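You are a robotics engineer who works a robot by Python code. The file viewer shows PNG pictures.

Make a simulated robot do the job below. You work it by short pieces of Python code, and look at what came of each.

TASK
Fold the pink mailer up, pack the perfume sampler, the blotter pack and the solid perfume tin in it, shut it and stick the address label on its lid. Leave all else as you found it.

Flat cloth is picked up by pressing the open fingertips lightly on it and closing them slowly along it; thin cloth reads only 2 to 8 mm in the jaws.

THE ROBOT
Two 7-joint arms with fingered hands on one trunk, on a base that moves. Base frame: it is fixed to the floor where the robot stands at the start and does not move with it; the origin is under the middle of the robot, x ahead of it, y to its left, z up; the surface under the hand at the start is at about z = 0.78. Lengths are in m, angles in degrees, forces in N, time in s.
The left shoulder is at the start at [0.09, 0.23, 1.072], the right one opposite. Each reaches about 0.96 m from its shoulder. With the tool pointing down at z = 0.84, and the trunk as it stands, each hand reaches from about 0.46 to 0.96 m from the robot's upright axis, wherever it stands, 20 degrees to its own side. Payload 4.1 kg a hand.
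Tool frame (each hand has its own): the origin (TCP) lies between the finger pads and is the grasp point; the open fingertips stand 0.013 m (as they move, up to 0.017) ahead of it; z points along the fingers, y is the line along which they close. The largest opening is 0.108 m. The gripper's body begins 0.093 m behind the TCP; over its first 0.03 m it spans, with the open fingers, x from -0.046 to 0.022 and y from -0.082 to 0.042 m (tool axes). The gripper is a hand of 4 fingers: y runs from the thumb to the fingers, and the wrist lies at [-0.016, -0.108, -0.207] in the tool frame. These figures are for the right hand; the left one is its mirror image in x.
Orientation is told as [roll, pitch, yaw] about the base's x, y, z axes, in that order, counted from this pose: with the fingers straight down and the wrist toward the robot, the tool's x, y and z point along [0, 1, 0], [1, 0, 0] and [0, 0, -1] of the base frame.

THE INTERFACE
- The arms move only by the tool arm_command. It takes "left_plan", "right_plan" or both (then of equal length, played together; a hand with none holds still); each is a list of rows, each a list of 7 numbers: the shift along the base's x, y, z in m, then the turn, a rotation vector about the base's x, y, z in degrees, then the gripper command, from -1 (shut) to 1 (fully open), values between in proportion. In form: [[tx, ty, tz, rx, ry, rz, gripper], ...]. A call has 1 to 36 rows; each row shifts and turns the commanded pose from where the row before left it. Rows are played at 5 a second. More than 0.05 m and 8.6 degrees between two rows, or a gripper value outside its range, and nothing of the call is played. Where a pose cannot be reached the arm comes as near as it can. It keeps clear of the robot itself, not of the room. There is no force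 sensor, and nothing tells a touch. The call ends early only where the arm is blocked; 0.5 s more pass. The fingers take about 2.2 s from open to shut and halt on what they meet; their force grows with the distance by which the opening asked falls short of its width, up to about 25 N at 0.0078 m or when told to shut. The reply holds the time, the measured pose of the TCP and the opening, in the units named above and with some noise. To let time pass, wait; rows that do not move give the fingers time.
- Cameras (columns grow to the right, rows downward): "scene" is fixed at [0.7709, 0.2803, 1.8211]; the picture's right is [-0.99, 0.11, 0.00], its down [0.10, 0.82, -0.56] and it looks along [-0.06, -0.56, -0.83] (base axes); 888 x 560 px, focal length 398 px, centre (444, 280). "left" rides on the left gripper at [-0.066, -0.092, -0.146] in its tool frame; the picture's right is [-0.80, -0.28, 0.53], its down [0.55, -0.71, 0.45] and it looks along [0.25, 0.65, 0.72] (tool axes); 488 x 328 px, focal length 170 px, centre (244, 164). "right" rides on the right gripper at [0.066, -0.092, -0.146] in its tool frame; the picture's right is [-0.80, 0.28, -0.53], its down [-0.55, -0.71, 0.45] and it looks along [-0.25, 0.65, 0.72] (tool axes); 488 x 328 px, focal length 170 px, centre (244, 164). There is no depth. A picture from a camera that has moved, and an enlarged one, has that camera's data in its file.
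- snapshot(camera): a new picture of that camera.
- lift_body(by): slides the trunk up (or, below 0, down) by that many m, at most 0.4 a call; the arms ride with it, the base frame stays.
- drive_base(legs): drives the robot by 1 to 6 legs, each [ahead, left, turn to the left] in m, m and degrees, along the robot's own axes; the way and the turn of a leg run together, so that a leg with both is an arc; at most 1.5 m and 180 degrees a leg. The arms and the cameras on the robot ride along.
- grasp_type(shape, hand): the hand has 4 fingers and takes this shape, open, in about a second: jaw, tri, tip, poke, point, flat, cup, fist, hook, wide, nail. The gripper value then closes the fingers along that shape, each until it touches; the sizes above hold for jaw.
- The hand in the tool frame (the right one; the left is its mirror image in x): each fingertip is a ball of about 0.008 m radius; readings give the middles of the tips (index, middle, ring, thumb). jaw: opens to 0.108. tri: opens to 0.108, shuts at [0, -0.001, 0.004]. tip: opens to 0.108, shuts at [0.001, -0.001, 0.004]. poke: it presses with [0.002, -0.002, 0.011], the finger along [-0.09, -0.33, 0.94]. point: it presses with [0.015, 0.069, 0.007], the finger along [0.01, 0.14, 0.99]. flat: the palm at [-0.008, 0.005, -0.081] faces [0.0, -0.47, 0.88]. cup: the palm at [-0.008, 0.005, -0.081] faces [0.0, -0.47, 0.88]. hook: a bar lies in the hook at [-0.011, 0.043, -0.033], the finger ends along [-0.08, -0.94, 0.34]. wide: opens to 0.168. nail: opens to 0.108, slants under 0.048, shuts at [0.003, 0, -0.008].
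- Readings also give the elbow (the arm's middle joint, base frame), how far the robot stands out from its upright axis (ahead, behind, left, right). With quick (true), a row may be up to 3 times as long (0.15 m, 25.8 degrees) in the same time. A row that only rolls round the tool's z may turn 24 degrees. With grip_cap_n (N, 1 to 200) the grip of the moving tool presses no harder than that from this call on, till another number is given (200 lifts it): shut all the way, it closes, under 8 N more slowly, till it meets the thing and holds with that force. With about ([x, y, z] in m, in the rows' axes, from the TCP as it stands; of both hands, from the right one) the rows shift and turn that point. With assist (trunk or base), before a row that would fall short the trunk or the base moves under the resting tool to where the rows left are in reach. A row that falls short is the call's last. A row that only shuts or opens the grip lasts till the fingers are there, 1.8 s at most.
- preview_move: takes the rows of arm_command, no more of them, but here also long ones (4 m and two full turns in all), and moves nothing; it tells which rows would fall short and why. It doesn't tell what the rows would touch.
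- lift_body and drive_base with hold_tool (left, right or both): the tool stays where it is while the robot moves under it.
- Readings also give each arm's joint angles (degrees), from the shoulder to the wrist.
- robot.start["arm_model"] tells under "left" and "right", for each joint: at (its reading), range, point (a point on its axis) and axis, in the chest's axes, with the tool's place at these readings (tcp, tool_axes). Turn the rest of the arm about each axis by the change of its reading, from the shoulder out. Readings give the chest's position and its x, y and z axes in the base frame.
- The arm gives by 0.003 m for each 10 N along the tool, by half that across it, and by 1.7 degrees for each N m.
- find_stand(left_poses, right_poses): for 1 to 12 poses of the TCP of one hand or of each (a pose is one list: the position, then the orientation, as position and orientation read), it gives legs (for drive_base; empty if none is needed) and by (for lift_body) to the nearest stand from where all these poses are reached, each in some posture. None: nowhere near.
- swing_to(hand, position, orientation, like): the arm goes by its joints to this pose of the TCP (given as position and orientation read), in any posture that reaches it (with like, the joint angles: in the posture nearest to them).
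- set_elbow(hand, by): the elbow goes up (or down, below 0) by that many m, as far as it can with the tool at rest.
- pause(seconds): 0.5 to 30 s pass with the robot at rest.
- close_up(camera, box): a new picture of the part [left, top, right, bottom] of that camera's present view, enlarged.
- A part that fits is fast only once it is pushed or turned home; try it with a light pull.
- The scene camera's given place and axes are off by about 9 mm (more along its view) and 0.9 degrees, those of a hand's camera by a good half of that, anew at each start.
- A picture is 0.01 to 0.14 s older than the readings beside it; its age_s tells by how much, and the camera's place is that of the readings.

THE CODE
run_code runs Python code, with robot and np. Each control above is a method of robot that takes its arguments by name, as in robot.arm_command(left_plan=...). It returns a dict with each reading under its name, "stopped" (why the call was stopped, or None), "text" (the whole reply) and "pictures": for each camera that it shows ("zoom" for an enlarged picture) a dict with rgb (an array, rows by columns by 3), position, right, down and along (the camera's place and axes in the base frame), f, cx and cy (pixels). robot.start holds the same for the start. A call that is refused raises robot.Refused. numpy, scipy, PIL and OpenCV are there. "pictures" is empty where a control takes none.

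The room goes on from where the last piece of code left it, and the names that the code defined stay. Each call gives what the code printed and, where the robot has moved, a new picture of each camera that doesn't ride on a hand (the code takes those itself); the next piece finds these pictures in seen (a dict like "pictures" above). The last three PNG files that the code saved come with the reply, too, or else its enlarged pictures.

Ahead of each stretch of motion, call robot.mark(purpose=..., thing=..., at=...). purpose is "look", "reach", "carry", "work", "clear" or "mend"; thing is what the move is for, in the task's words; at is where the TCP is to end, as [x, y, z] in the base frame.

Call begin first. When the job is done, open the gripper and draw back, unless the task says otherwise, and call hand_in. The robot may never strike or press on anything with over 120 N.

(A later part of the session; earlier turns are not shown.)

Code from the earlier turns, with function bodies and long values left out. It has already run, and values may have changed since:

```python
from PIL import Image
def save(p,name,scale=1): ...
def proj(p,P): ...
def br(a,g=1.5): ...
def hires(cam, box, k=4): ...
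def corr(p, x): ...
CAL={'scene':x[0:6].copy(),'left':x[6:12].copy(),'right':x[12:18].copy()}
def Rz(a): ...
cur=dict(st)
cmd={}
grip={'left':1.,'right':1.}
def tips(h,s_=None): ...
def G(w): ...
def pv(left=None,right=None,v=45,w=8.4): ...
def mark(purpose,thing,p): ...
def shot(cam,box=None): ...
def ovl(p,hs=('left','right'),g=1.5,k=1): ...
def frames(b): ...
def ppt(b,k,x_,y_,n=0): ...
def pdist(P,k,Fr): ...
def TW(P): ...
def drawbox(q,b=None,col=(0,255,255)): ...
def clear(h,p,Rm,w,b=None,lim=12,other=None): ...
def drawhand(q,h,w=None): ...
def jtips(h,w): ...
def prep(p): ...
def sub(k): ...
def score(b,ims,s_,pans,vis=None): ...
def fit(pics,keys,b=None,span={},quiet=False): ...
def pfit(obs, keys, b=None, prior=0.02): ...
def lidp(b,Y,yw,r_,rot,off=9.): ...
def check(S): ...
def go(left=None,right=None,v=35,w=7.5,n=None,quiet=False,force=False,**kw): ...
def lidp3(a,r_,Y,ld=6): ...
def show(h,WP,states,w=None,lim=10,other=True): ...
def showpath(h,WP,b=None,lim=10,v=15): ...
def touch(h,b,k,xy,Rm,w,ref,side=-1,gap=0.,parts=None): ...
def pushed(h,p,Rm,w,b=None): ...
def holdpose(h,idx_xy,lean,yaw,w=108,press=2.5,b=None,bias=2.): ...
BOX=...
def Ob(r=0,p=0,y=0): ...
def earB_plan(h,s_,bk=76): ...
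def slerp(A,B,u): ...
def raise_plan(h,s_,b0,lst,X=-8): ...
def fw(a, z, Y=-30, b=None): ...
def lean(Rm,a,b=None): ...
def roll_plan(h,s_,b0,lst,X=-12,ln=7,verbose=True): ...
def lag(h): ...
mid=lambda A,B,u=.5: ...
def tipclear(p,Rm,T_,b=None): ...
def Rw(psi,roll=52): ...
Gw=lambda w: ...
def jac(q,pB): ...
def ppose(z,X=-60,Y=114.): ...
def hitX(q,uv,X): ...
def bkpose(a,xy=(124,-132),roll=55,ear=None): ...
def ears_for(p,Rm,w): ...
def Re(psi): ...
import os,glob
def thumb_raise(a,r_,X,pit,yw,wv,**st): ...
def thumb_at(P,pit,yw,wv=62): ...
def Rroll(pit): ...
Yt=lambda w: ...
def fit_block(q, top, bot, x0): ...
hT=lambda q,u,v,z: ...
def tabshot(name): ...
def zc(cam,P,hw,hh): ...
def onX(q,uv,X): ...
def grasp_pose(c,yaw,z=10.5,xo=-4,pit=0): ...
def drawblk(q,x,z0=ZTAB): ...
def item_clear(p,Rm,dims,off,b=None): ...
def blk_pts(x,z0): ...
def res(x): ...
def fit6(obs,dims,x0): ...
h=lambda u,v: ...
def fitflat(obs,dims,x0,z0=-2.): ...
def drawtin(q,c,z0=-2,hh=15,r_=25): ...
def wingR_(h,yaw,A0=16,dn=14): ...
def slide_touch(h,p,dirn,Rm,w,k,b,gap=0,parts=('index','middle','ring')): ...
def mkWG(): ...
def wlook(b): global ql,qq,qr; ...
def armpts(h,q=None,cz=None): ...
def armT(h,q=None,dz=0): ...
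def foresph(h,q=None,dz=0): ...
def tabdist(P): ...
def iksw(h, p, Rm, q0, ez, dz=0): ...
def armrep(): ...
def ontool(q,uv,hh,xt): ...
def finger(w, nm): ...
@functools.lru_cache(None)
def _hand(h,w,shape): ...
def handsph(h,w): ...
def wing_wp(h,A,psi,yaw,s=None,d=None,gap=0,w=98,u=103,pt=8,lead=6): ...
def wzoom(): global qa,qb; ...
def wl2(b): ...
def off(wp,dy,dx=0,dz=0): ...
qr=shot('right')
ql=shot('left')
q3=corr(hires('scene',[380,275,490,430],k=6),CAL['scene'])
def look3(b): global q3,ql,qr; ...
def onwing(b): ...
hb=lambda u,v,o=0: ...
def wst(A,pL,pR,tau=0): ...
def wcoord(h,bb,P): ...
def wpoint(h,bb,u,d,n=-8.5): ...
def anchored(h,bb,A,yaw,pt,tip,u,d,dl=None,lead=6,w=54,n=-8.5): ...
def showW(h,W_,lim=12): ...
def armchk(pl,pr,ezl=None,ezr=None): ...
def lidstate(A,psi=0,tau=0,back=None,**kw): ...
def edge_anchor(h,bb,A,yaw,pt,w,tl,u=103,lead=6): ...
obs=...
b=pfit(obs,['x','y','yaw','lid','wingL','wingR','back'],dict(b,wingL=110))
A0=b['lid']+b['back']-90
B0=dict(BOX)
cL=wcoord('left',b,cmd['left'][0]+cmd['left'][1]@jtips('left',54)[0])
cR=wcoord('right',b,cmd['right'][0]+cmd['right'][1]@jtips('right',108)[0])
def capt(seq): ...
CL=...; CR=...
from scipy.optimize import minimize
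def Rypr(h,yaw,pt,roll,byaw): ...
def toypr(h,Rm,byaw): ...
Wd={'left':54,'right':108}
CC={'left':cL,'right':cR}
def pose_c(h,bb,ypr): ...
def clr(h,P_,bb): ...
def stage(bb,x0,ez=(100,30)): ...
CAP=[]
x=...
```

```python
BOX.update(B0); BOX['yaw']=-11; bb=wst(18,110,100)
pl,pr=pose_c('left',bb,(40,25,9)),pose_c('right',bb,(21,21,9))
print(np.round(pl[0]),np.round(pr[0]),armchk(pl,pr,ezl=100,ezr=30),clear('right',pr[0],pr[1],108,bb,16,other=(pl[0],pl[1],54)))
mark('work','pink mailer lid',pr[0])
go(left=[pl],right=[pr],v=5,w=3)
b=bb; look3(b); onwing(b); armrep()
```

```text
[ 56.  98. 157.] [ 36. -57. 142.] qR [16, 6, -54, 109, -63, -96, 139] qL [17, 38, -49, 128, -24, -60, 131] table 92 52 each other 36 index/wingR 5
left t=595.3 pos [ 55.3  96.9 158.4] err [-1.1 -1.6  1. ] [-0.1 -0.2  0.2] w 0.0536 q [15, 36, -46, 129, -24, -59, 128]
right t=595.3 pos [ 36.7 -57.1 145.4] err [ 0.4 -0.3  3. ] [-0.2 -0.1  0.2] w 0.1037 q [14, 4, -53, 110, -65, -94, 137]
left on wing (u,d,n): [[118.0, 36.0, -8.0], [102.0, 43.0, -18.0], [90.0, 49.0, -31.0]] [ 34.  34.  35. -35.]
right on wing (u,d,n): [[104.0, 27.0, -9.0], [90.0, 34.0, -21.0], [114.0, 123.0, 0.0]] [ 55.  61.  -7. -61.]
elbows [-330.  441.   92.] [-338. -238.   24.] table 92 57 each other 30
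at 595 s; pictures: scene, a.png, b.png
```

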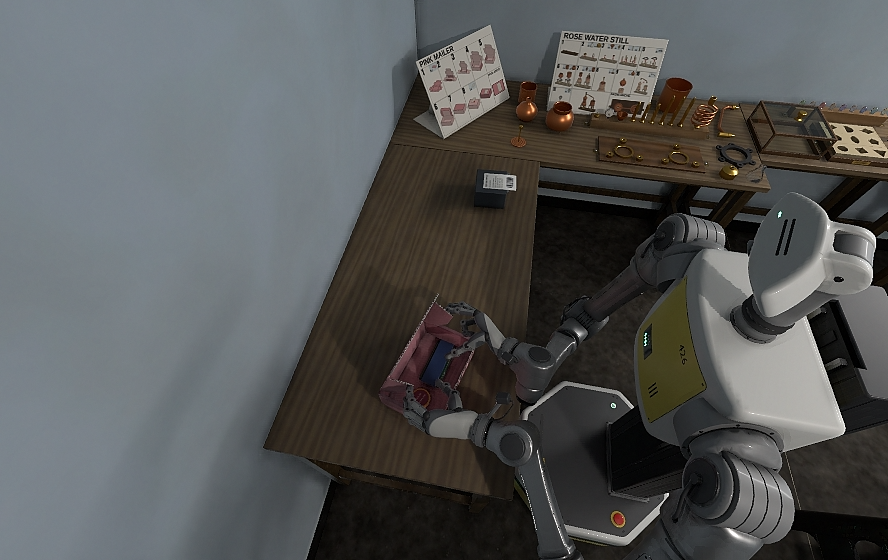

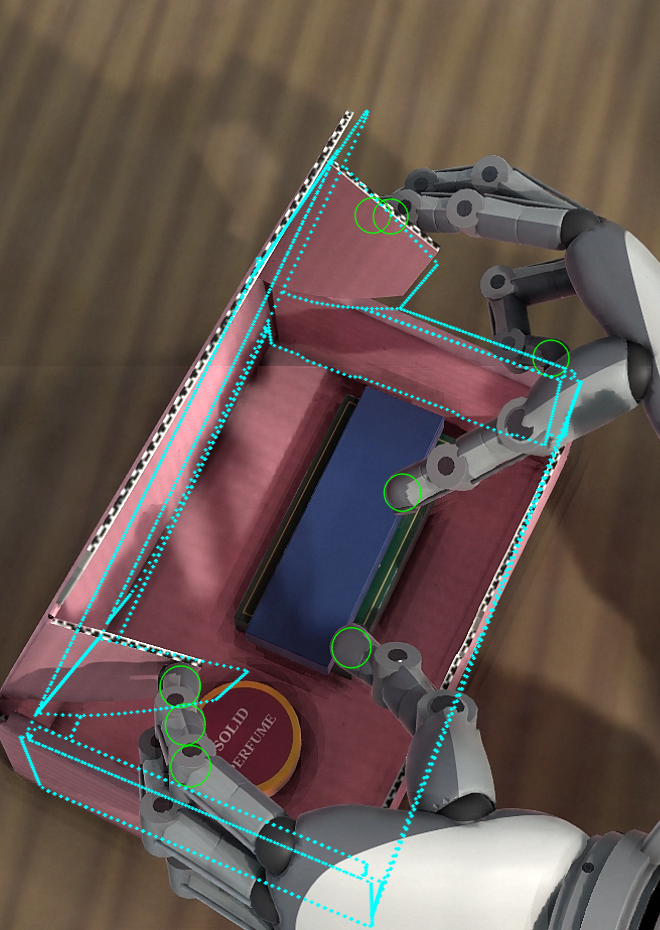

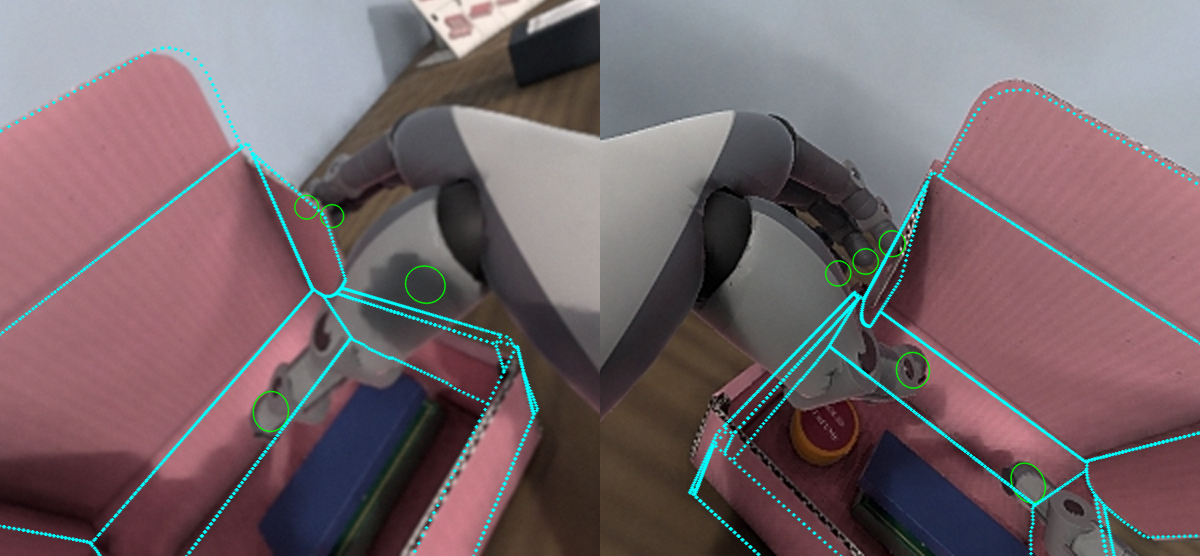

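```python
obs=[(qr,'lid',(297,-110),hb(238,149)),(qr,'front',(-147,-118),hb(520,358)),
(ql,'lid',(297,110),hb(935,159,600)),(ql,'front',(-147,118),hb(712,400,600)),
(q3,'wingL',(268.2,171.2),(201,663)),(q3,'wingR',(268.2,-171.2),(438,249)),(q3,'wingR',(213,-171.2),(400,299)),(q3,'lid',(297,110),(50,615)),(q3,'wingR',(290,-110),(333,165)),(q3,'lid',(147.5,-110),(267,282))]
b=pfit(obs,['x','y','yaw','lid','wingL','wingR'],dict(b,yaw=-16,x=70))
A0=b['lid']+b['back']-90; print('A',A0); look3(b); onwing(b)
P=tips('left')[0]; u,v=proj(shot('scene'),TW(P[None]))[0]; z3=corr(hires('scene',[int(u-36),int(v-22),int(u+24),int(v+18)],k=12),CAL['scene'])
z1=zc('left',P,45,30)
Image.fromarray(br(z3['rgb'],2.2)).save('c.png'); Image.fromarray(br(z1['rgb'],2.0)).save('d.png'); os.utime('a.png')
```

```text
{'x': 67.5, 'y': 12.5, 'yaw': -15.4, 'lid': 15.3, 'wingL': 111.9, 'wingR': 90.1} res mm [3.  7.2 2.6 5.8 0.3 2.4 3.7 2.3 4.2 3.6]
A 15.337826386847226
left on wing (u,d,n): [[119.0, 55.0, -9.0], [103.0, 60.0, -20.0], [91.0, 66.0, -32.0]] [ 34.  34.  35. -35.]
right on wing (u,d,n): [[102.0, 29.0, -9.0], [87.0, 36.0, -20.0], [108.0, 123.0, 9.0]] [ 55.  61.  -7. -61.]
at 595 s; pictures: c.png, a.png, d.png
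```

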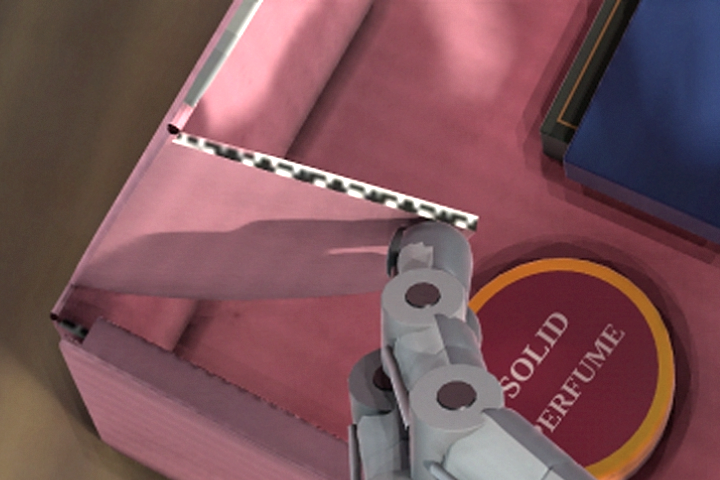

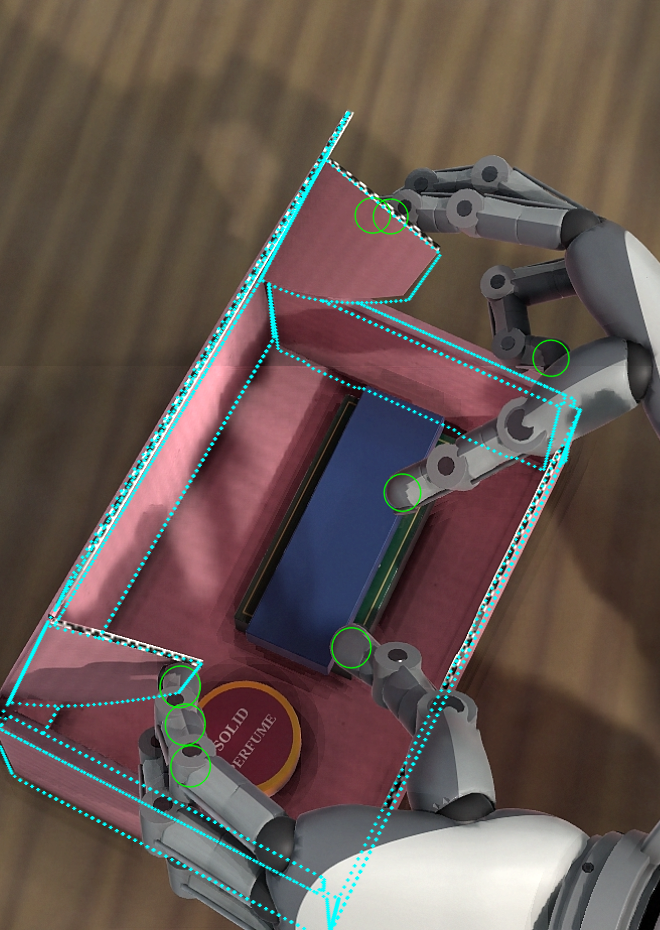

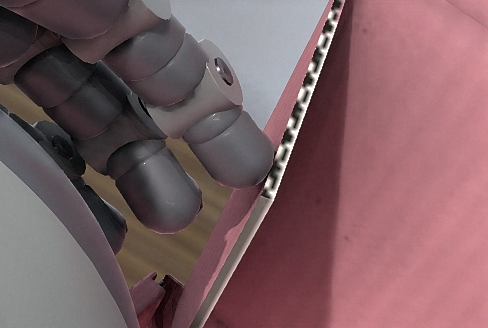

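```python
BOX.update(x=b['x'],y=b['y'],yaw=b['yaw']); B0=dict(BOX)
cL=wcoord('left',b,cmd['left'][0]+cmd['left'][1]@jtips('left',54)[0]); cR=wcoord('right',b,cmd['right'][0]+cmd['right'][1]@jtips('right',108)[0]); CC={'left':cL,'right':cR}; print(np.round(cL,1),np.round(cR,1))
for hh in ('left','right'): print(hh,np.round(toypr(hh,cmd[hh][1],BOX['yaw'])))
bb=wst(15.3,103,94)
for yl,yr in (((54,25,9),(8,19,5)),((58,25,9),(8,19,5)),((56,22,6),(7,17,3))):
    CC['left']=cL+[-2,-3,0]
    pl,pr=pose_c('left',bb,yl),pose_c('right',bb,yr)
    print(np.round(pl[0]),np.round(pr[0]),armchk(pl,pr,ezl=110,ezr=35),clear('right',pr[0],pr[1],108,bb,16,other=(pl[0],pl[1],54)),'|',clear('left',pl[0],pl[1],54,bb,16))
    print([np.round(wcoord('right',bb,pr[0]+pr[1]@t_)).tolist() for nm in('index','middle') for t_ in finger(108,nm)[:3]])
print('now',[np.round(wcoord('right',b,cmd['right'][0]+cmd['right'][1]@t_)).tolist() for nm in('index','middle') for t_ in finger(108,nm)[:3]])
pv(left=[pl],right=[pr],v=4,w=2.5)
```

```text
[117.2  53.2 -11.4] [ 99.3  28.1 -13.5]
left [36. 25.  9.]
right [25. 21.  9.]
[ 59. 117. 156.] [ 56. -50. 146.] qR [15, -12, -41, 93, -79, -97, 145] qL [12, 42, -36, 127, 5, -38, 106] table 113 44 each other 40 index/wingR -0 | index/wingL 3
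[[99.0, 28.0, -14.0], [109.0, 43.0, -11.0], [124.0, 65.0, -8.0], [84.0, 38.0, -18.0], [94.0, 54.0, -20.0], [109.0, 79.0, -19.0]]
[ 59. 119. 156.] [ 56. -50. 146.] qR [15, -12, -41, 93, -79, -97, 145] qL [12, 42, -32, 127, 15, -36, 96] table 121 44 each other 51 index/wingR -0 | index/wingL 3
[[99.0, 28.0, -14.0], [109.0, 43.0, -11.0], [124.0, 65.0, -8.0], [84.0, 38.0, -18.0], [94.0, 54.0, -20.0], [109.0, 79.0, -19.0]]
[ 59. 117. 157.] [ 58. -50. 148.] qR [15, -13, -41, 91, -79, -98, 148] qL [12, 43, -35, 127, 7, -35, 107] table 113 42 each other 42 index/wingR -1 | index/wingL 3
[[99.0, 28.0, -14.0], [109.0, 43.0, -11.0], [123.0, 66.0, -8.0], [84.0, 38.0, -17.0], [93.0, 54.0, -19.0], [108.0, 79.0, -18.0]]
now [[99.0, 28.0, -14.0], [110.0, 43.0, -16.0], [125.0, 65.0, -19.0], [84.0, 37.0, -21.0], [94.0, 52.0, -27.0], [110.0, 75.0, -33.0]]
9 rows: every row is in reach
left fingertips at the last pose, as now bent (base frame): [[0.826, -0.015, 0.953], [0.828, -0.008, 0.935], [0.831, 0.002, 0.92], [0.759, -0.007, 0.935]]
right fingertips at the last pose, as now bent (base frame): [[0.725, -0.217, 0.943], [0.716, -0.221, 0.925], [0.685, -0.13, 0.924], [0.767, -0.11, 0.923]]
at 595 s; pictures: scene
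```

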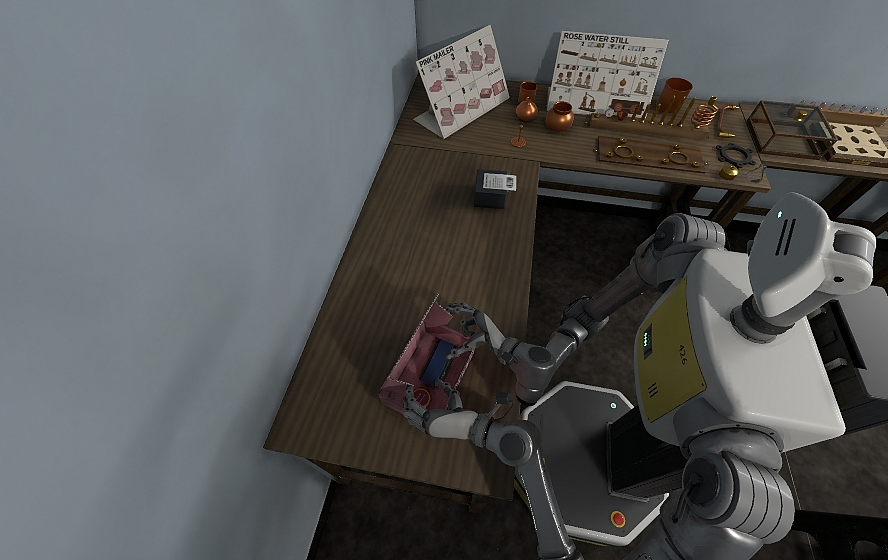

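```python
pl,pr=pose_c('left',bb,(54,25,9)),pose_c('right',bb,(9,19,5))
mark('work','pink mailer lid wings',pr[0])
go(left=[pl],right=[pr],v=4,w=2.6)
def look3(b,box=(370,275,480,430)):
    global q3,qr,ql
    q3=corr(hires('scene',list(box),k=6),CAL['scene']); q=ovl(q3,g=1.8); drawbox(q,b); save(q,'a.png')
    qr=shot('right'); q=ovl(qr,k=2); drawbox(q,b); A_=q['rgb'][100:656,200:800]
    ql=shot('left'); q=ovl(ql,k=2); drawbox(q,b); B_=q['rgb'][100:656,200:800]
    Image.fromarray(np.hstack([A_,B_])).save('b.png')
b=bb; look3(b); onwing(b); armrep()
z1=zc('left',tips('left')[0],45,30); z2=zc('right',tips('right')[0],45,30); Image.fromarray(np.hstack([br(z2['rgb'],2.0),br(z1['rgb'],2.0)])).save('d.png')
```

```text
left t=598.2 pos [ 57.8 118.2 158.8] err [-1.1  1.1  2.7] [-0.1 -0.1  0.2] w 0.0541 q [17, 51, -44, 126, -7, -34, 125]
right t=598.2 pos [ 53.  -48.4 147. ] err [-1.6  2.   1.2] [-0.3 -0.1  0.5] w 0.103 q [24, -3, -52, 95, -66, -110, 148]
left on wing (u,d,n): [[119.0, 50.0, -12.0], [102.0, 56.0, -22.0], [89.0, 59.0, -34.0]] [ 34.  34.  36. -35.]
right on wing (u,d,n): [[100.0, 30.0, -6.0], [86.0, 40.0, -16.0], [105.0, 118.0, 34.0]] [ 54.  61.  -7. -61.]
elbows [-333.  517.  157.] [-287. -185.   48.] table 112 35 each other 56
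at 598 s; pictures: scene, a.png, b.png, d.png
```

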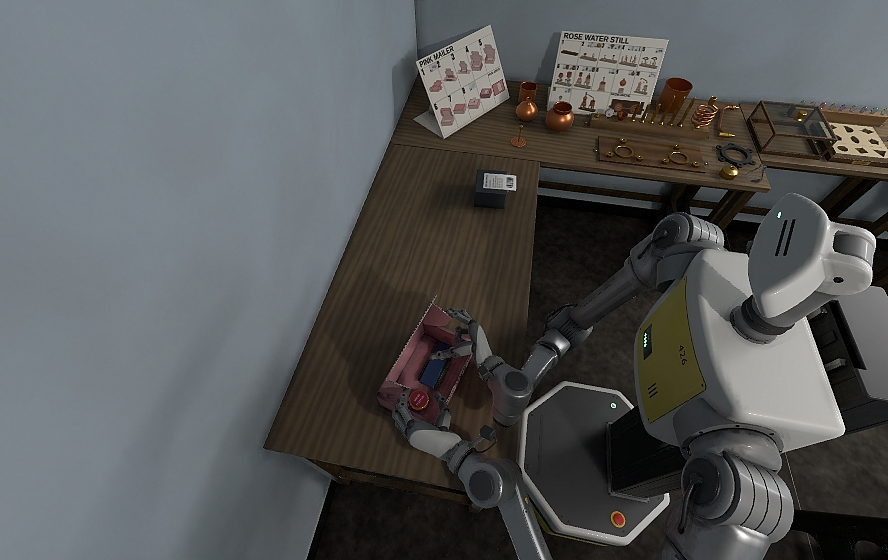

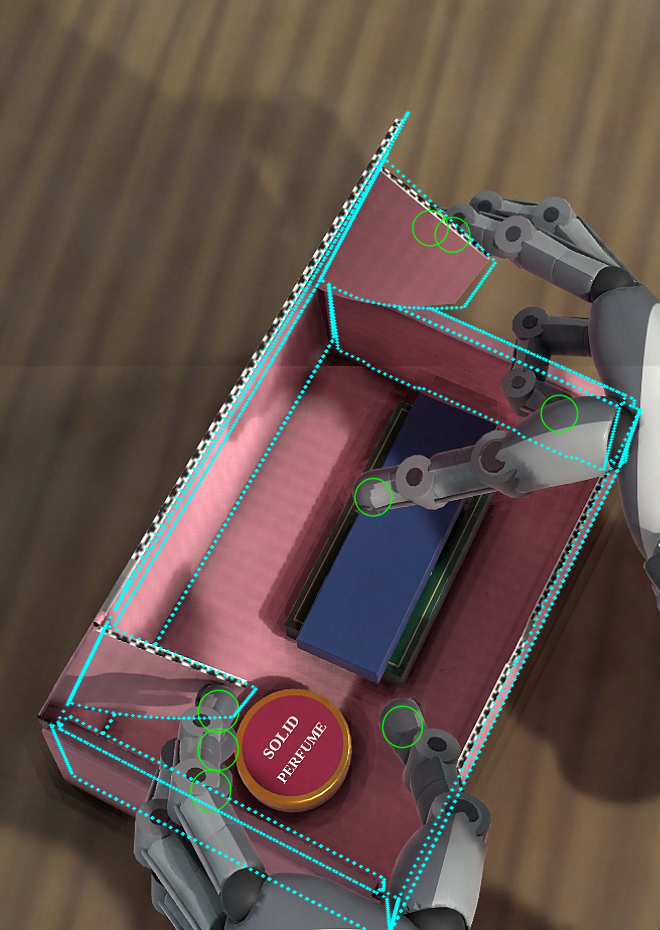

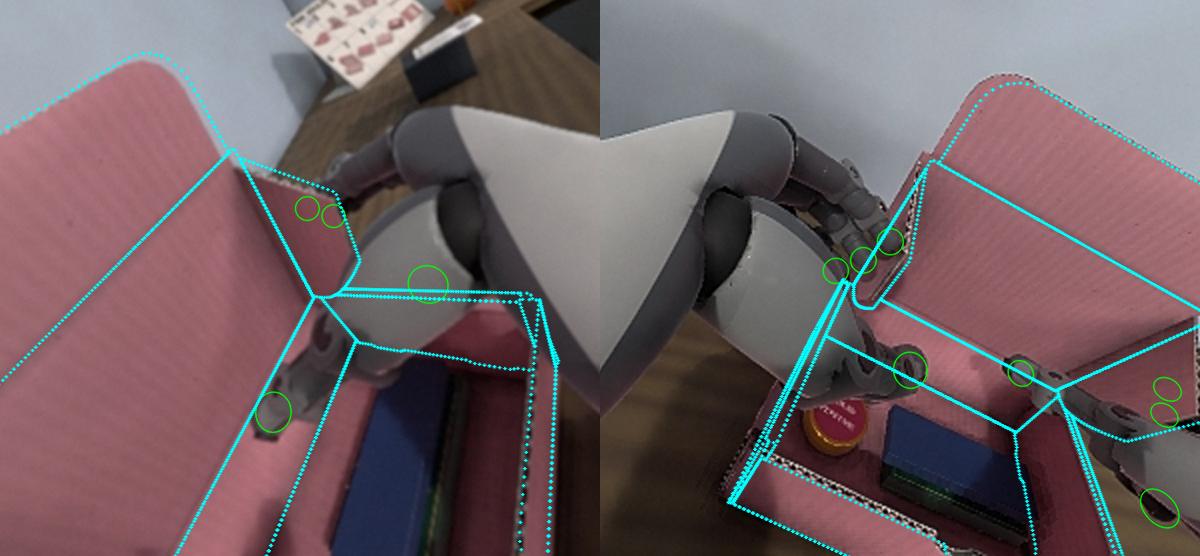

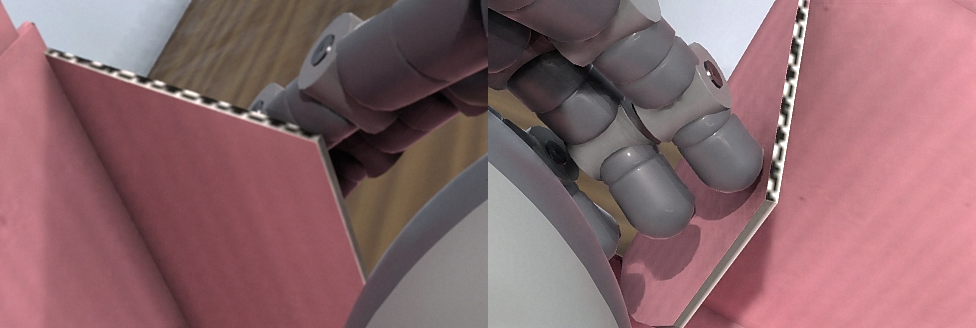

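```python
obs=[(qr,'lid',(297,-110),hb(223,156)),(ql,'lid',(297,110),hb(924,151,600)),(ql,'wingL',(268.2,171.2),hb(904,259,600)),(qr,'wingR',(268.2,-171.2),hb(334,201)),
(q3,'wingL',(268.2,171.2),(251,686)),(q3,'wingR',(268.2,-171.2),(490,258)),(q3,'wingR',(213,-171.2),(456,304)),(q3,'lid',(297,110),(97,621)),(q3,'wingR',(290,-110),(383,171)),(q3,'lid',(147.5,-110),(322,284)),(q3,'back',(147.5,118),(41,718))]
b=pfit(obs,['x','y','yaw','lid','wingL','wingR'],dict(b))
A0=b['lid']+b['back']-90; print('A',A0); onwing(b)
BOX.update(x=b['x'],y=b['y'],yaw=b['yaw']); B0=dict(BOX)
cL=wcoord('left',b,cmd['left'][0]+cmd['left'][1]@jtips('left',54)[0]); cR=wcoord('right',b,cmd['right'][0]+cmd['right'][1]@jtips('right',108)[0]); CC={'left':cL,'right':cR}; print(np.round(cL,1),np.round(cR,1))
for hh in ('left','right'): print(hh,np.round(toypr(hh,cmd[hh][1],BOX['yaw'])))
def mkcap(seq):
    out=[]
    for A,dx,yl,yr in seq:
        BOX.update(B0); BOX['x']+=dx*np.cos(np.radians(BOX['yaw'])); BOX['y']+=dx*np.sin(np.radians(BOX['yaw'])); bb=wst(A,b['wingL'],b['wingR']+1)
        out.append((pose_c('left',bb,yl),pose_c('right',bb,yr),bb))
    BOX.update(B0); return out
CAP=mkcap([(24,2,(53,25,9),(10,20,2)),(32,4,(51,25,9),(15,22,0)),(40,5,(49,27,10),(21,25,2)),(48,6,(47,30,12),(26,28,4))])
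for pl,pr,bb in CAP:
    print(np.round(pl[0]),np.round(pr[0]),clear('right',pr[0],pr[1],108,bb,16,other=(pl[0],pl[1],54)),'|',clear('left',pl[0],pl[1],54,bb,16))
    for ez in (30,50): print('    ',armchk(pl,pr,ezl=130,ezr=ez))
pv(left=[c[0] for c in CAP],right=[c[1] for c in CAP],v=6,w=3)
```

```text
{'x': 72.0, 'y': 15.7, 'yaw': -16.1, 'lid': 15.8, 'wingL': 105.6, 'wingR': 90.7} res mm [4.7 3.6 2.6 3.2 2.9 2.5 2.5 2.2 2.9 4.9 2.3]
A 15.821371604824776
left on wing (u,d,n): [[120.0, 54.0, -11.0], [104.0, 60.0, -21.0], [91.0, 62.0, -33.0]] [ 34.  34.  36. -35.]
right on wing (u,d,n): [[101.0, 32.0, -8.0], [87.0, 42.0, -18.0], [106.0, 117.0, 35.0]] [ 54.  61.  -7. -61.]
[116.9  54.3 -10.4] [100.1  29.8 -15.9]
left [53. 25.  9.]
right [10. 19.  5.]
[ 48. 120. 143.] [ 45. -46. 140.] index/wingR 3 | index/wingL 2
     qR [14, -12, -43, 94, -76, -99, 146] qL [13, 47, -41, 126, -5, -34, 118] table 101 49 each other 40
     qR [24, -2, -53, 96, -63, -113, 151] qL [13, 47, -41, 126, -5, -34, 118] table 101 35 each other 44
[ 40. 121. 129.] [ 33. -44. 132.] index/wingR 6 | index/wingL 2
     qR [12, -10, -45, 99, -73, -98, 144] qL [12, 48, -44, 125, -13, -34, 125] table 81 59 each other 47
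     qR [25, 2, -58, 101, -57, -116, 152] qL [12, 48, -44, 125, -13, -34, 125] table 81 38 each other 55
[ 33. 123. 113.] [ 18. -43. 119.] index/wingR 8 | index/wingL 2, ring/sideL 15, ring/stripL 15
     qR [16, 1, -56, 106, -61, -106, 144] qL [11, 48, -46, 125, -18, -35, 128] table 68 57 each other 70
     qR [25, 7, -64, 107, -52, -116, 151] qL [11, 48, -46, 125, -18, -35, 128] table 68 42 each other 78
[ 28. 124.  95.] [  5. -44. 105.] thumb/front 15, index/wingR 8 | index/wingL 2, ring/earFL 4, ring/sideL 2, ring/stripL 2, ring/innerL 6
     qR [17, 6, -60, 110, -56, -106, 142] qL [11, 49, -48, 124, -22, -38, 128] table 56 62 each other 91
     qR [24, 11, -67, 111, -49, -115, 149] qL [11, 49, -48, 124, -22, -38, 128] table 56 47 each other 99
12 rows: every row is in reach
left fingertips at the last pose, as now bent (base frame): [[0.799, 0.003, 0.893], [0.801, 0.013, 0.876], [0.805, 0.025, 0.863], [0.732, 0.007, 0.87]]
right fingertips at the last pose, as now bent (base frame): [[0.696, -0.197, 0.899], [0.686, -0.203, 0.883], [0.629, -0.127, 0.894], [0.698, -0.082, 0.879]]
at 598 s; pictures: scene
```

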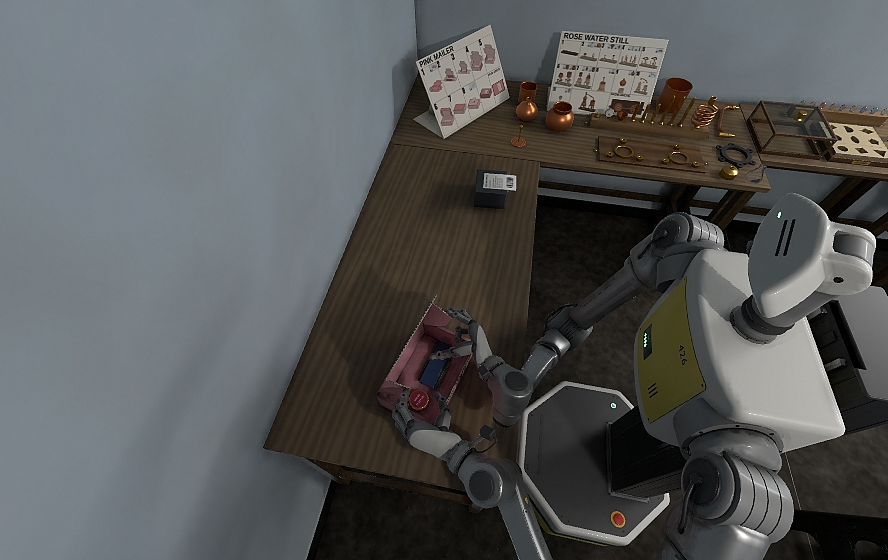

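```python
C1=mkcap([(20.5,1.5,(53,25,9),(10,19,3)),(26,3,(52,25,9),(10,20,1))])
mark('work','pink mailer lid',C1[-1][1][0])
go(left=[c[0] for c in C1],right=[c[1] for c in C1],v=4,w=3)
b=C1[-1][2]; look3(b); onwing(b); armrep()
def zz():
    z1=zc('left',tips('left')[0],45,30); z2=zc('left',wpoint('right',b,25,30,0),42,28); Image.fromarray(np.hstack([br(z2['rgb'],2.0),br(z1['rgb'],2.0)])).save('d.png')
zz()
```

```text
left t=600.1 pos [ 45.9 120.1 141.6] err [-0.6  0.2  2.1] [0.2 0.1 0.2] w 0.054 q [14, 50, -44, 126, -10, -34, 125]
right t=600.1 pos [ 44.3 -44.2 139.4] err [0.1 1.7 0.9] [-0.1  0.1  0.1] w 0.1039 q [25, -2, -55, 96, -62, -115, 152]
left on wing (u,d,n): [[119.0, 54.0, -10.0], [105.0, 62.0, -21.0], [93.0, 67.0, -34.0]] [ 34.  34.  36. -35.]
right on wing (u,d,n): [[99.0, 29.0, -8.0], [88.0, 43.0, -17.0], [126.0, 111.0, 37.0]] [ 54.  61.  -7. -61.]
elbows [-350.  511.  143.] [-280. -189.   52.] table 97 37 each other 44
at 600 s; pictures: scene, a.png, b.png, d.png
```

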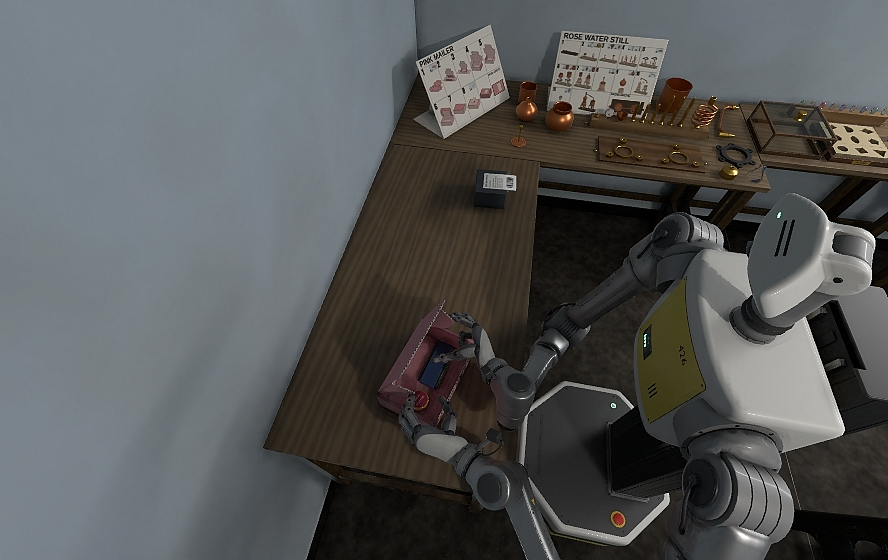

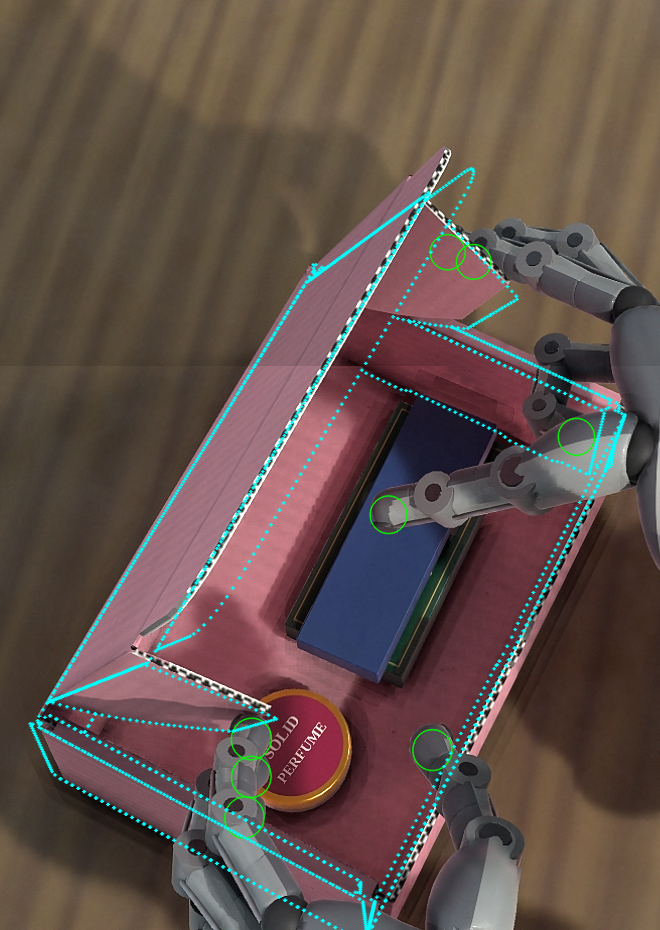

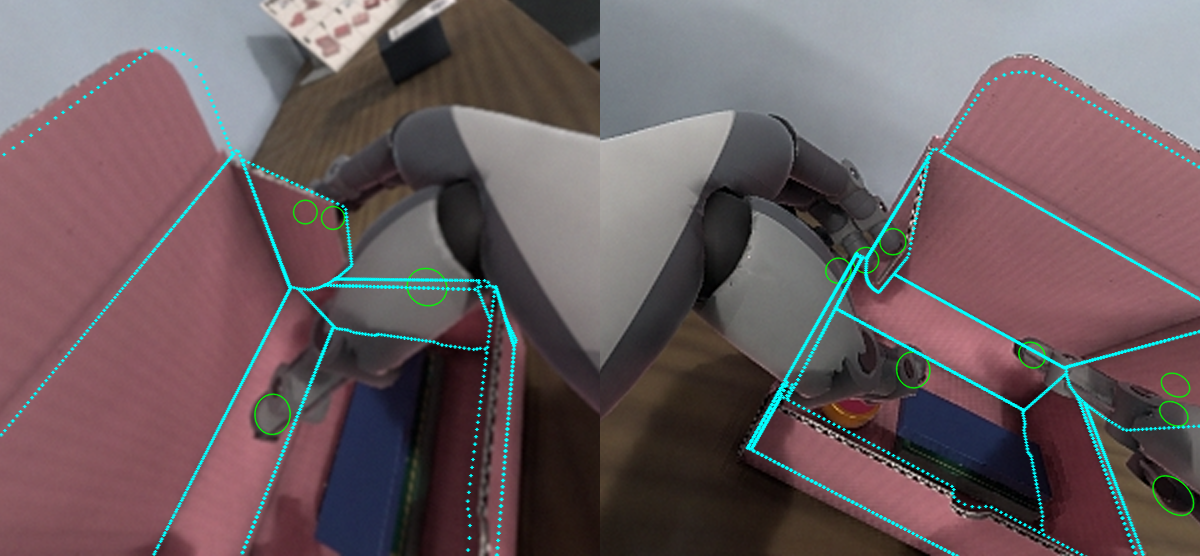

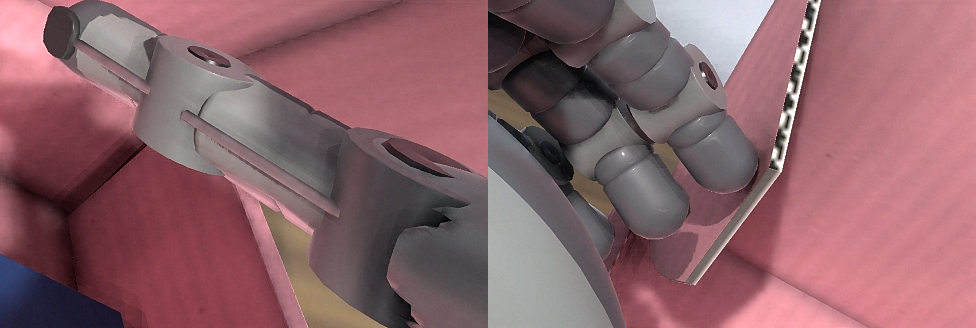

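```python
def fitw(obs,b,keys=('x','y','yaw','lid','wingL','wingR','back')):
    b=pfit(obs,list(keys),b); print('A',round(b['lid']+b['back']-90,1)); onwing(b); return b
obs=[(qr,'lid',(297,-110),hb(222,150)),(ql,'lid',(297,110),hb(935,135,600)),(ql,'wingL',(268.2,171.2),hb(906,240,600)),(qr,'wingR',(268.2,-171.2),hb(341,208)),
(q3,'wingL',(268.2,171.2),(269,709)),(q3,'wingR',(268.2,-171.2),(508,288)),(q3,'wingR',(213,-171.2),(461,319)),(q3,'lid',(297,110),(133,646)),(q3,'wingR',(290,-110),(425,202)),(q3,'lid',(297,-110),(410,176)),(q3,'back',(147.5,118),(41,718)),(q3,'back',(147.5,-118),(309,266))]
b=fitw(obs,dict(b)); look3(b)
P=wpoint('right',b,30,35,0); u,v=proj(shot('scene'),TW(P[None]))[0]; z3=corr(hires('scene',[int(u-16),int(v-14),int(u+22),int(v+12)],k=18),CAL['scene']); z2=zc('right',P,36,24)
Image.fromarray(br(z3['rgb'],2.2)).save('c.png'); Image.fromarray(br(z2['rgb'],2.2)).save('d.png'); os.utime('a.png')
```

```text
{'x': 75.5, 'y': 15.4, 'yaw': -16.2, 'lid': 23.4, 'wingL': 104.2, 'wingR': 91.0, 'back': 90.0} res mm [3.1 4.1 3.7 4.5 2.9 1.1 2.2 2.6 8.3 3.8 2.8 2.8]
A 23.4
left on wing (u,d,n): [[117.0, 60.0, -9.0], [102.0, 68.0, -20.0], [90.0, 72.0, -33.0]] [ 34.  34.  36. -35.]
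right on wing (u,d,n): [[98.0, 34.0, -8.0], [86.0, 48.0, -17.0], [121.0, 116.0, 37.0]] [ 54.  61.  -7. -61.]
at 600 s; pictures: c.png, a.png, d.png
```

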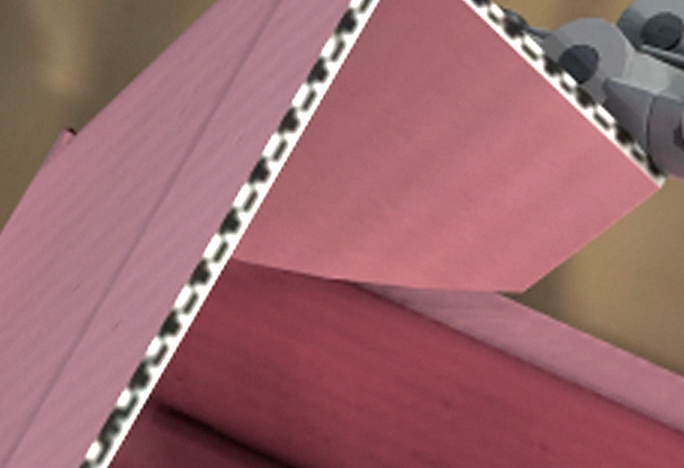

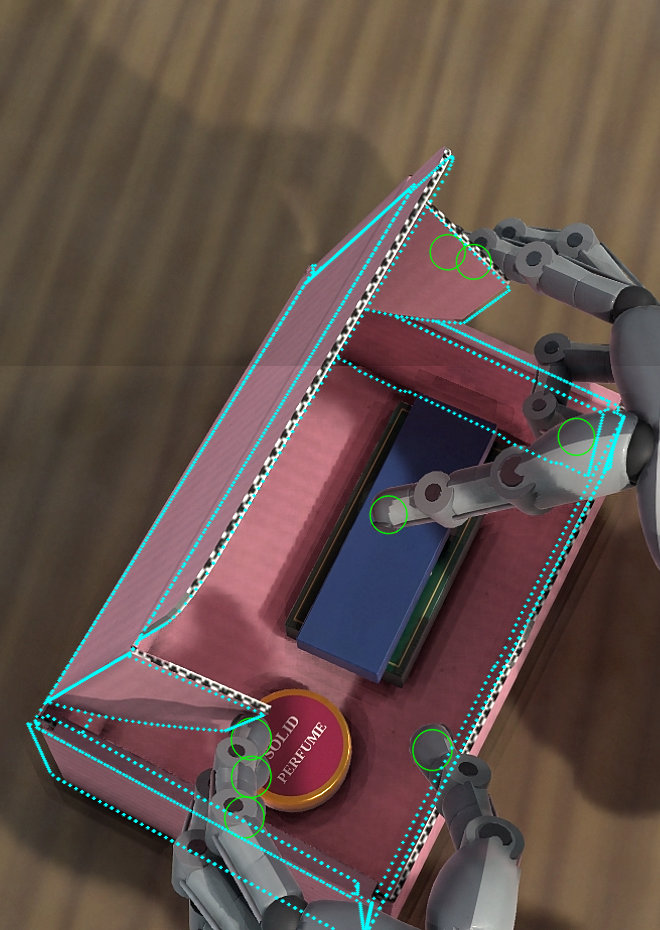

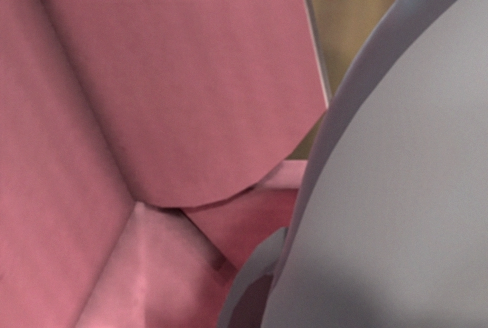

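```python
def arcstep(h,b,dA,fwd=1.0,dn=1.0,dypr=(0,0,0),dy=0):
    F_=frames(b); hinge=ppt(b,'lid',147.5,0); Rb=Rz(b['yaw']); t=jtips(h,54*(grip[h]+1))[0]
    P=cmd[h][0]+cmd[h][1]@t; r=Rb.T@(P-hinge); a=np.radians(dA); r2=np.array([r[0]*np.cos(a)-r[2]*np.sin(a),r[1],r[0]*np.sin(a)+r[2]*np.cos(a)])
    d=(r2-r)*[fwd,1,dn]+[0,dy,0]; Rm=Rypr(h,*(toypr(h,cmd[h][1],b['yaw'])+dypr),b['yaw'])
    print(h,'tip moves',np.round(d,1)); return (P+Rb@d-Rm@t,Rm,grip[h])
pl=arcstep('left',b,8,0.35,1.1,(4,0,0)); pr=arcstep('right',b,10.5,1,1,(1,0,0))
bb=dict(b,lid=b['lid']+8); print(armchk(pl,pr,ezl=130,ezr=45),clear('right',pr[0],pr[1],108,bb,16,other=(pl[0],pl[1],54)),'|',clear('left',pl[0],pl[1],54,bb,16))
mark('work','pink mailer lid',pr[0])
go(left=[pl],right=[pr],v=3.5,w=3)
b=bb; look3(b); onwing(b); armrep(); zz()
```

```text
left tip moves [ -3.6   0.  -16.4]
right tip moves [-12.8   0.  -14.3]
qR [22, -2, -56, 96, -62, -115, 154] qL [11, 48, -41, 124, -3, -28, 115] table 84 36 each other 53 index/wingR 4 | index/wingL 0
left t=602.3 pos [ 41.1 122.8 125.3] err [-1.8 -0.5  2.2] [-0.2 -0.1 -0.2] w 0.0544 q [12, 51, -44, 123, -9, -26, 123]
right t=602.3 pos [ 31.6 -41.6 127. ] err [0.7 0.7 2.8] [-0.2 -0.3  0.2] w 0.1035 q [23, -1, -57, 97, -62, -115, 154]
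left on wing (u,d,n): [[113.0, 56.0, -7.0], [99.0, 65.0, -18.0], [87.0, 70.0, -31.0]] [ 34.  34.  36. -35.]
right on wing (u,d,n): [[99.0, 37.0, -9.0], [88.0, 51.0, -18.0], [131.0, 116.0, 35.0]] [ 54.  61.  -7. -61.]
elbows [-359.  519.  149.] [-293. -195.   48.] table 81 39 each other 62
at 602 s; pictures: scene, a.png, b.png, d.png
```

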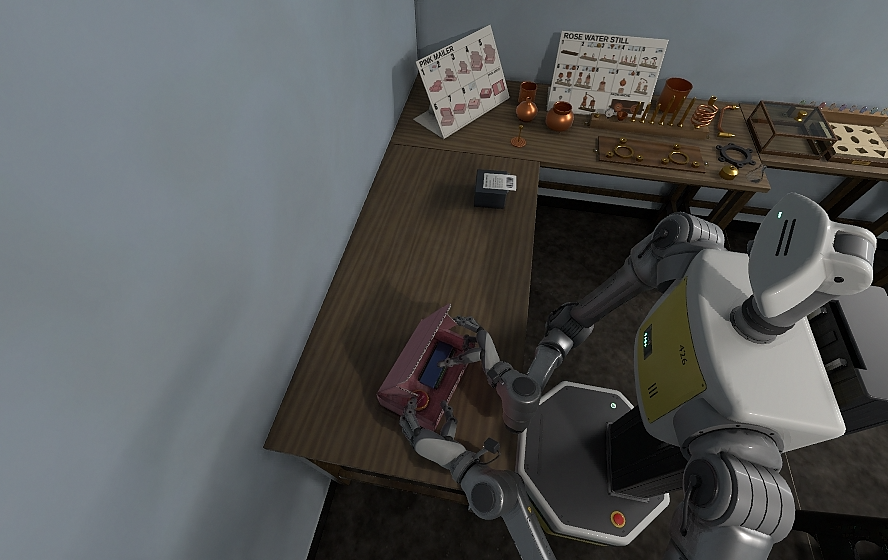

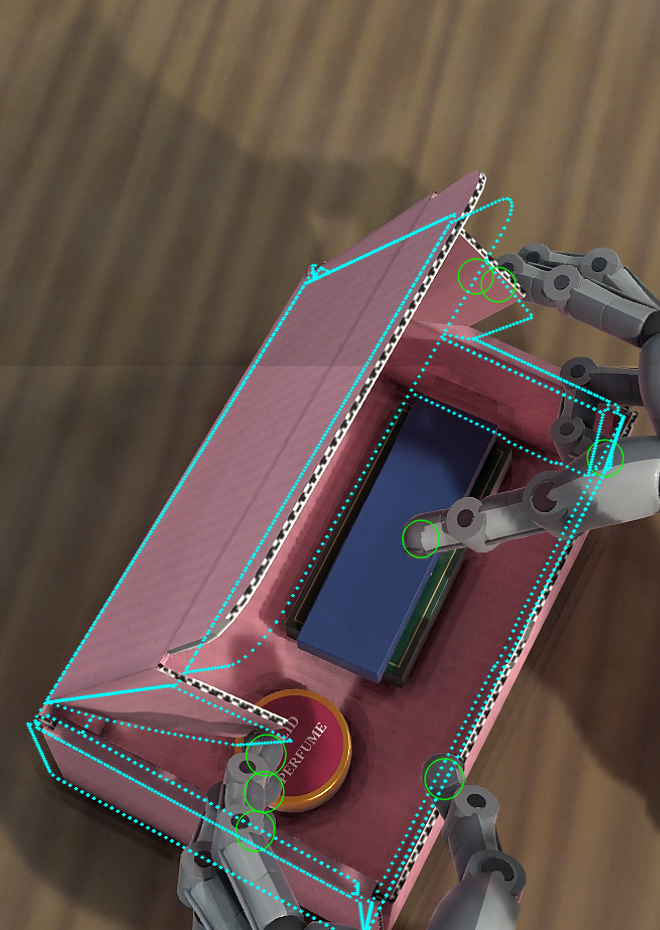

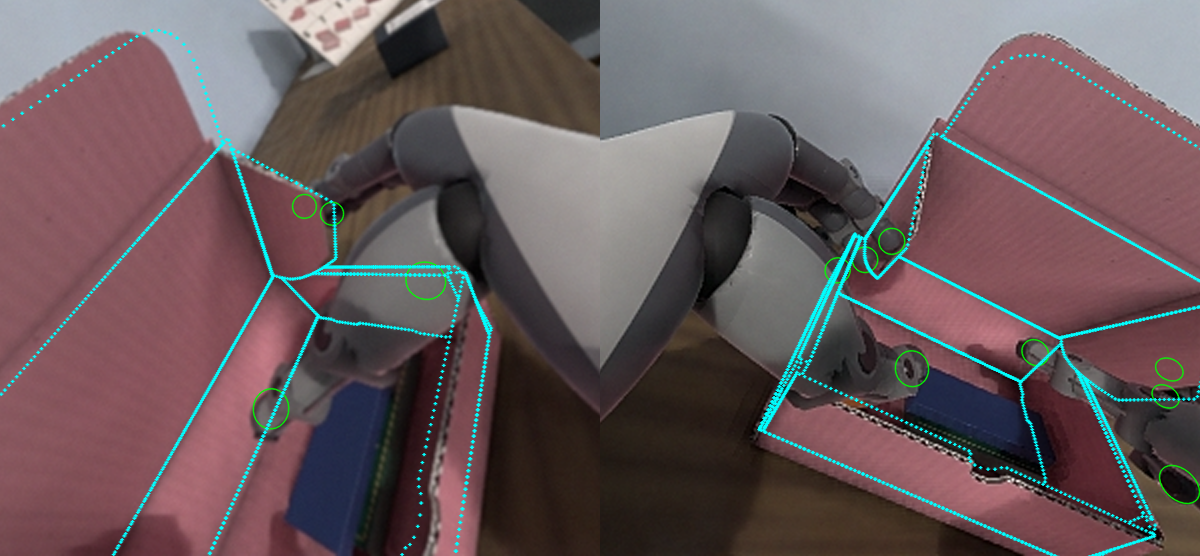

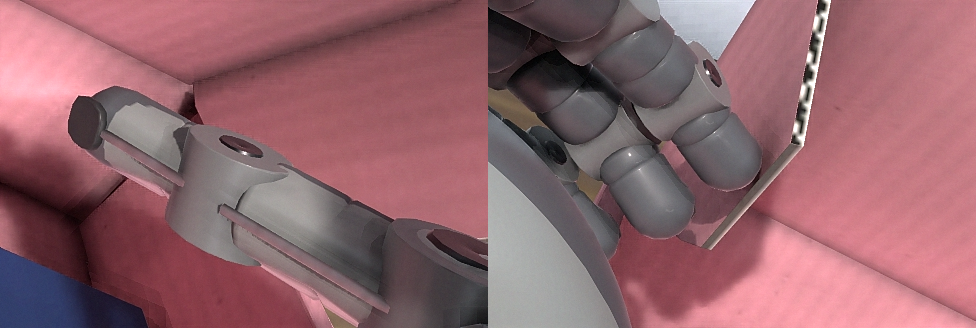

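```python
obs=[(qr,'lid',(297,-110),hb(210,138)),(ql,'lid',(297,110),hb(938,118,600)),(ql,'wingL',(268.2,171.2),hb(915,228,600)),
(q3,'wingL',(268.2,171.2),(287,724)),(q3,'wingR',(268.2,-171.2),(524,299)),(q3,'wingR',(213,-171.2),(472,328)),(q3,'lid',(297,110),(160,663)),(q3,'wingR',(290,-110),(462,233)),(q3,'lid',(297,-110),(434,193)),(q3,'back',(147.5,118),(41,718)),(q3,'back',(147.5,-118),(309,266)),(q3,'front',(-147,-118),(636,413))]
b=fitw(obs,dict(b))
pl=arcstep('left',b,8,0.4,1.05,(2,3,-4)); pr=arcstep('right',b,11,1,1,(5,1,0))
bb=dict(b,lid=b['lid']+6); print(armchk(pl,pr,ezl=130,ezr=45),clear('right',pr[0],pr[1],108,bb,20,other=(pl[0],pl[1],54)),'|',clear('left',pl[0],pl[1],54,bb,20))
```

```text
{'x': 72.0, 'y': 16.5, 'yaw': -16.5, 'lid': 29.9, 'wingL': 105.7, 'wingR': 88.5, 'back': 87.9} res mm [ 3.9  3.4  4.1  1.9  2.5  1.   3.1 15.9  4.5  2.1  4.2  3.4]
A 27.8
left on wing (u,d,n): [[109.0, 62.0, -10.0], [95.0, 70.0, -21.0], [82.0, 74.0, -34.0]] [ 34.  34.  36. -35.]
right on wing (u,d,n): [[96.0, 42.0, -7.0], [84.0, 56.0, -16.0], [123.0, 121.0, 40.0]] [ 54.  61.  -7. -61.]
left tip moves [ -3.2   0.  -15.9]
right tip moves [-10.4   0.  -16.9]
qR [23, 4, -63, 100, -57, -116, 157] qL [11, 48, -40, 125, 6, -33, 108] table 96 39 each other 74 cring/front 16, index/wingR 5, cring/earFR 18, cring/sideR 16, cring/stripR 15, cring/innerR 15 | index/wingL 3, ring/earFL 12, ring/sideL 10, ring/stripL 10, ring/innerL 12
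at 602 s; pictures: none, as the robot has not moved
```

```python
Rb=Rz(b['yaw']); BOX.update(x=b['x'],y=b['y'],yaw=b['yaw'])
pL0,pR0=cmd['left'][0].copy(),cmd['right'][0].copy()
mark('clear','pink mailer lid wings',pR0+Rb@np.array([0,-7.,0]))
go(left=[(pL0+Rb@np.array([0.5,10.,0]),None,None),(pL0+Rb@np.array([1.5,20.,0.5]),None,None),(pL0+Rb@np.array([4.,30.,3]),None,None)],
   right=[(pR0+Rb@np.array([0,-0.5,0]),None,None),(pR0+Rb@np.array([0,-2.,0]),None,None),(pR0+Rb@np.array([0,-8.,0]),None,None)],v=4)
b=dict(b,wingL=86,wingR=86); look3(b); onwing(b); zz()
```

```text
left t=604.3 pos [ 53.3 149.7 127.2] err [-2.  -1.2  1.1] [-0.2 -0.1 -0.2] w 0.0541 q [12, 54, -42, 121, -6, -22, 123]
right t=604.3 pos [ 28.3 -49.3 125.5] err [-0.3  0.7  1.3] [-0.2 -0.3  0.2] w 0.105 q [21, -1, -56, 98, -64, -114, 153]
left on wing (u,d,n): [[109.0, 59.0, -18.0], [94.0, 70.0, -26.0], [82.0, 79.0, -36.0]] [ 34.  34.  36. -35.]
right on wing (u,d,n): [[96.0, 44.0, -21.0], [83.0, 59.0, -21.0], [122.0, 121.0, 37.0]] [ 62.  61.  -7. -61.]
at 604 s; pictures: scene, a.png, b.png, d.png
```

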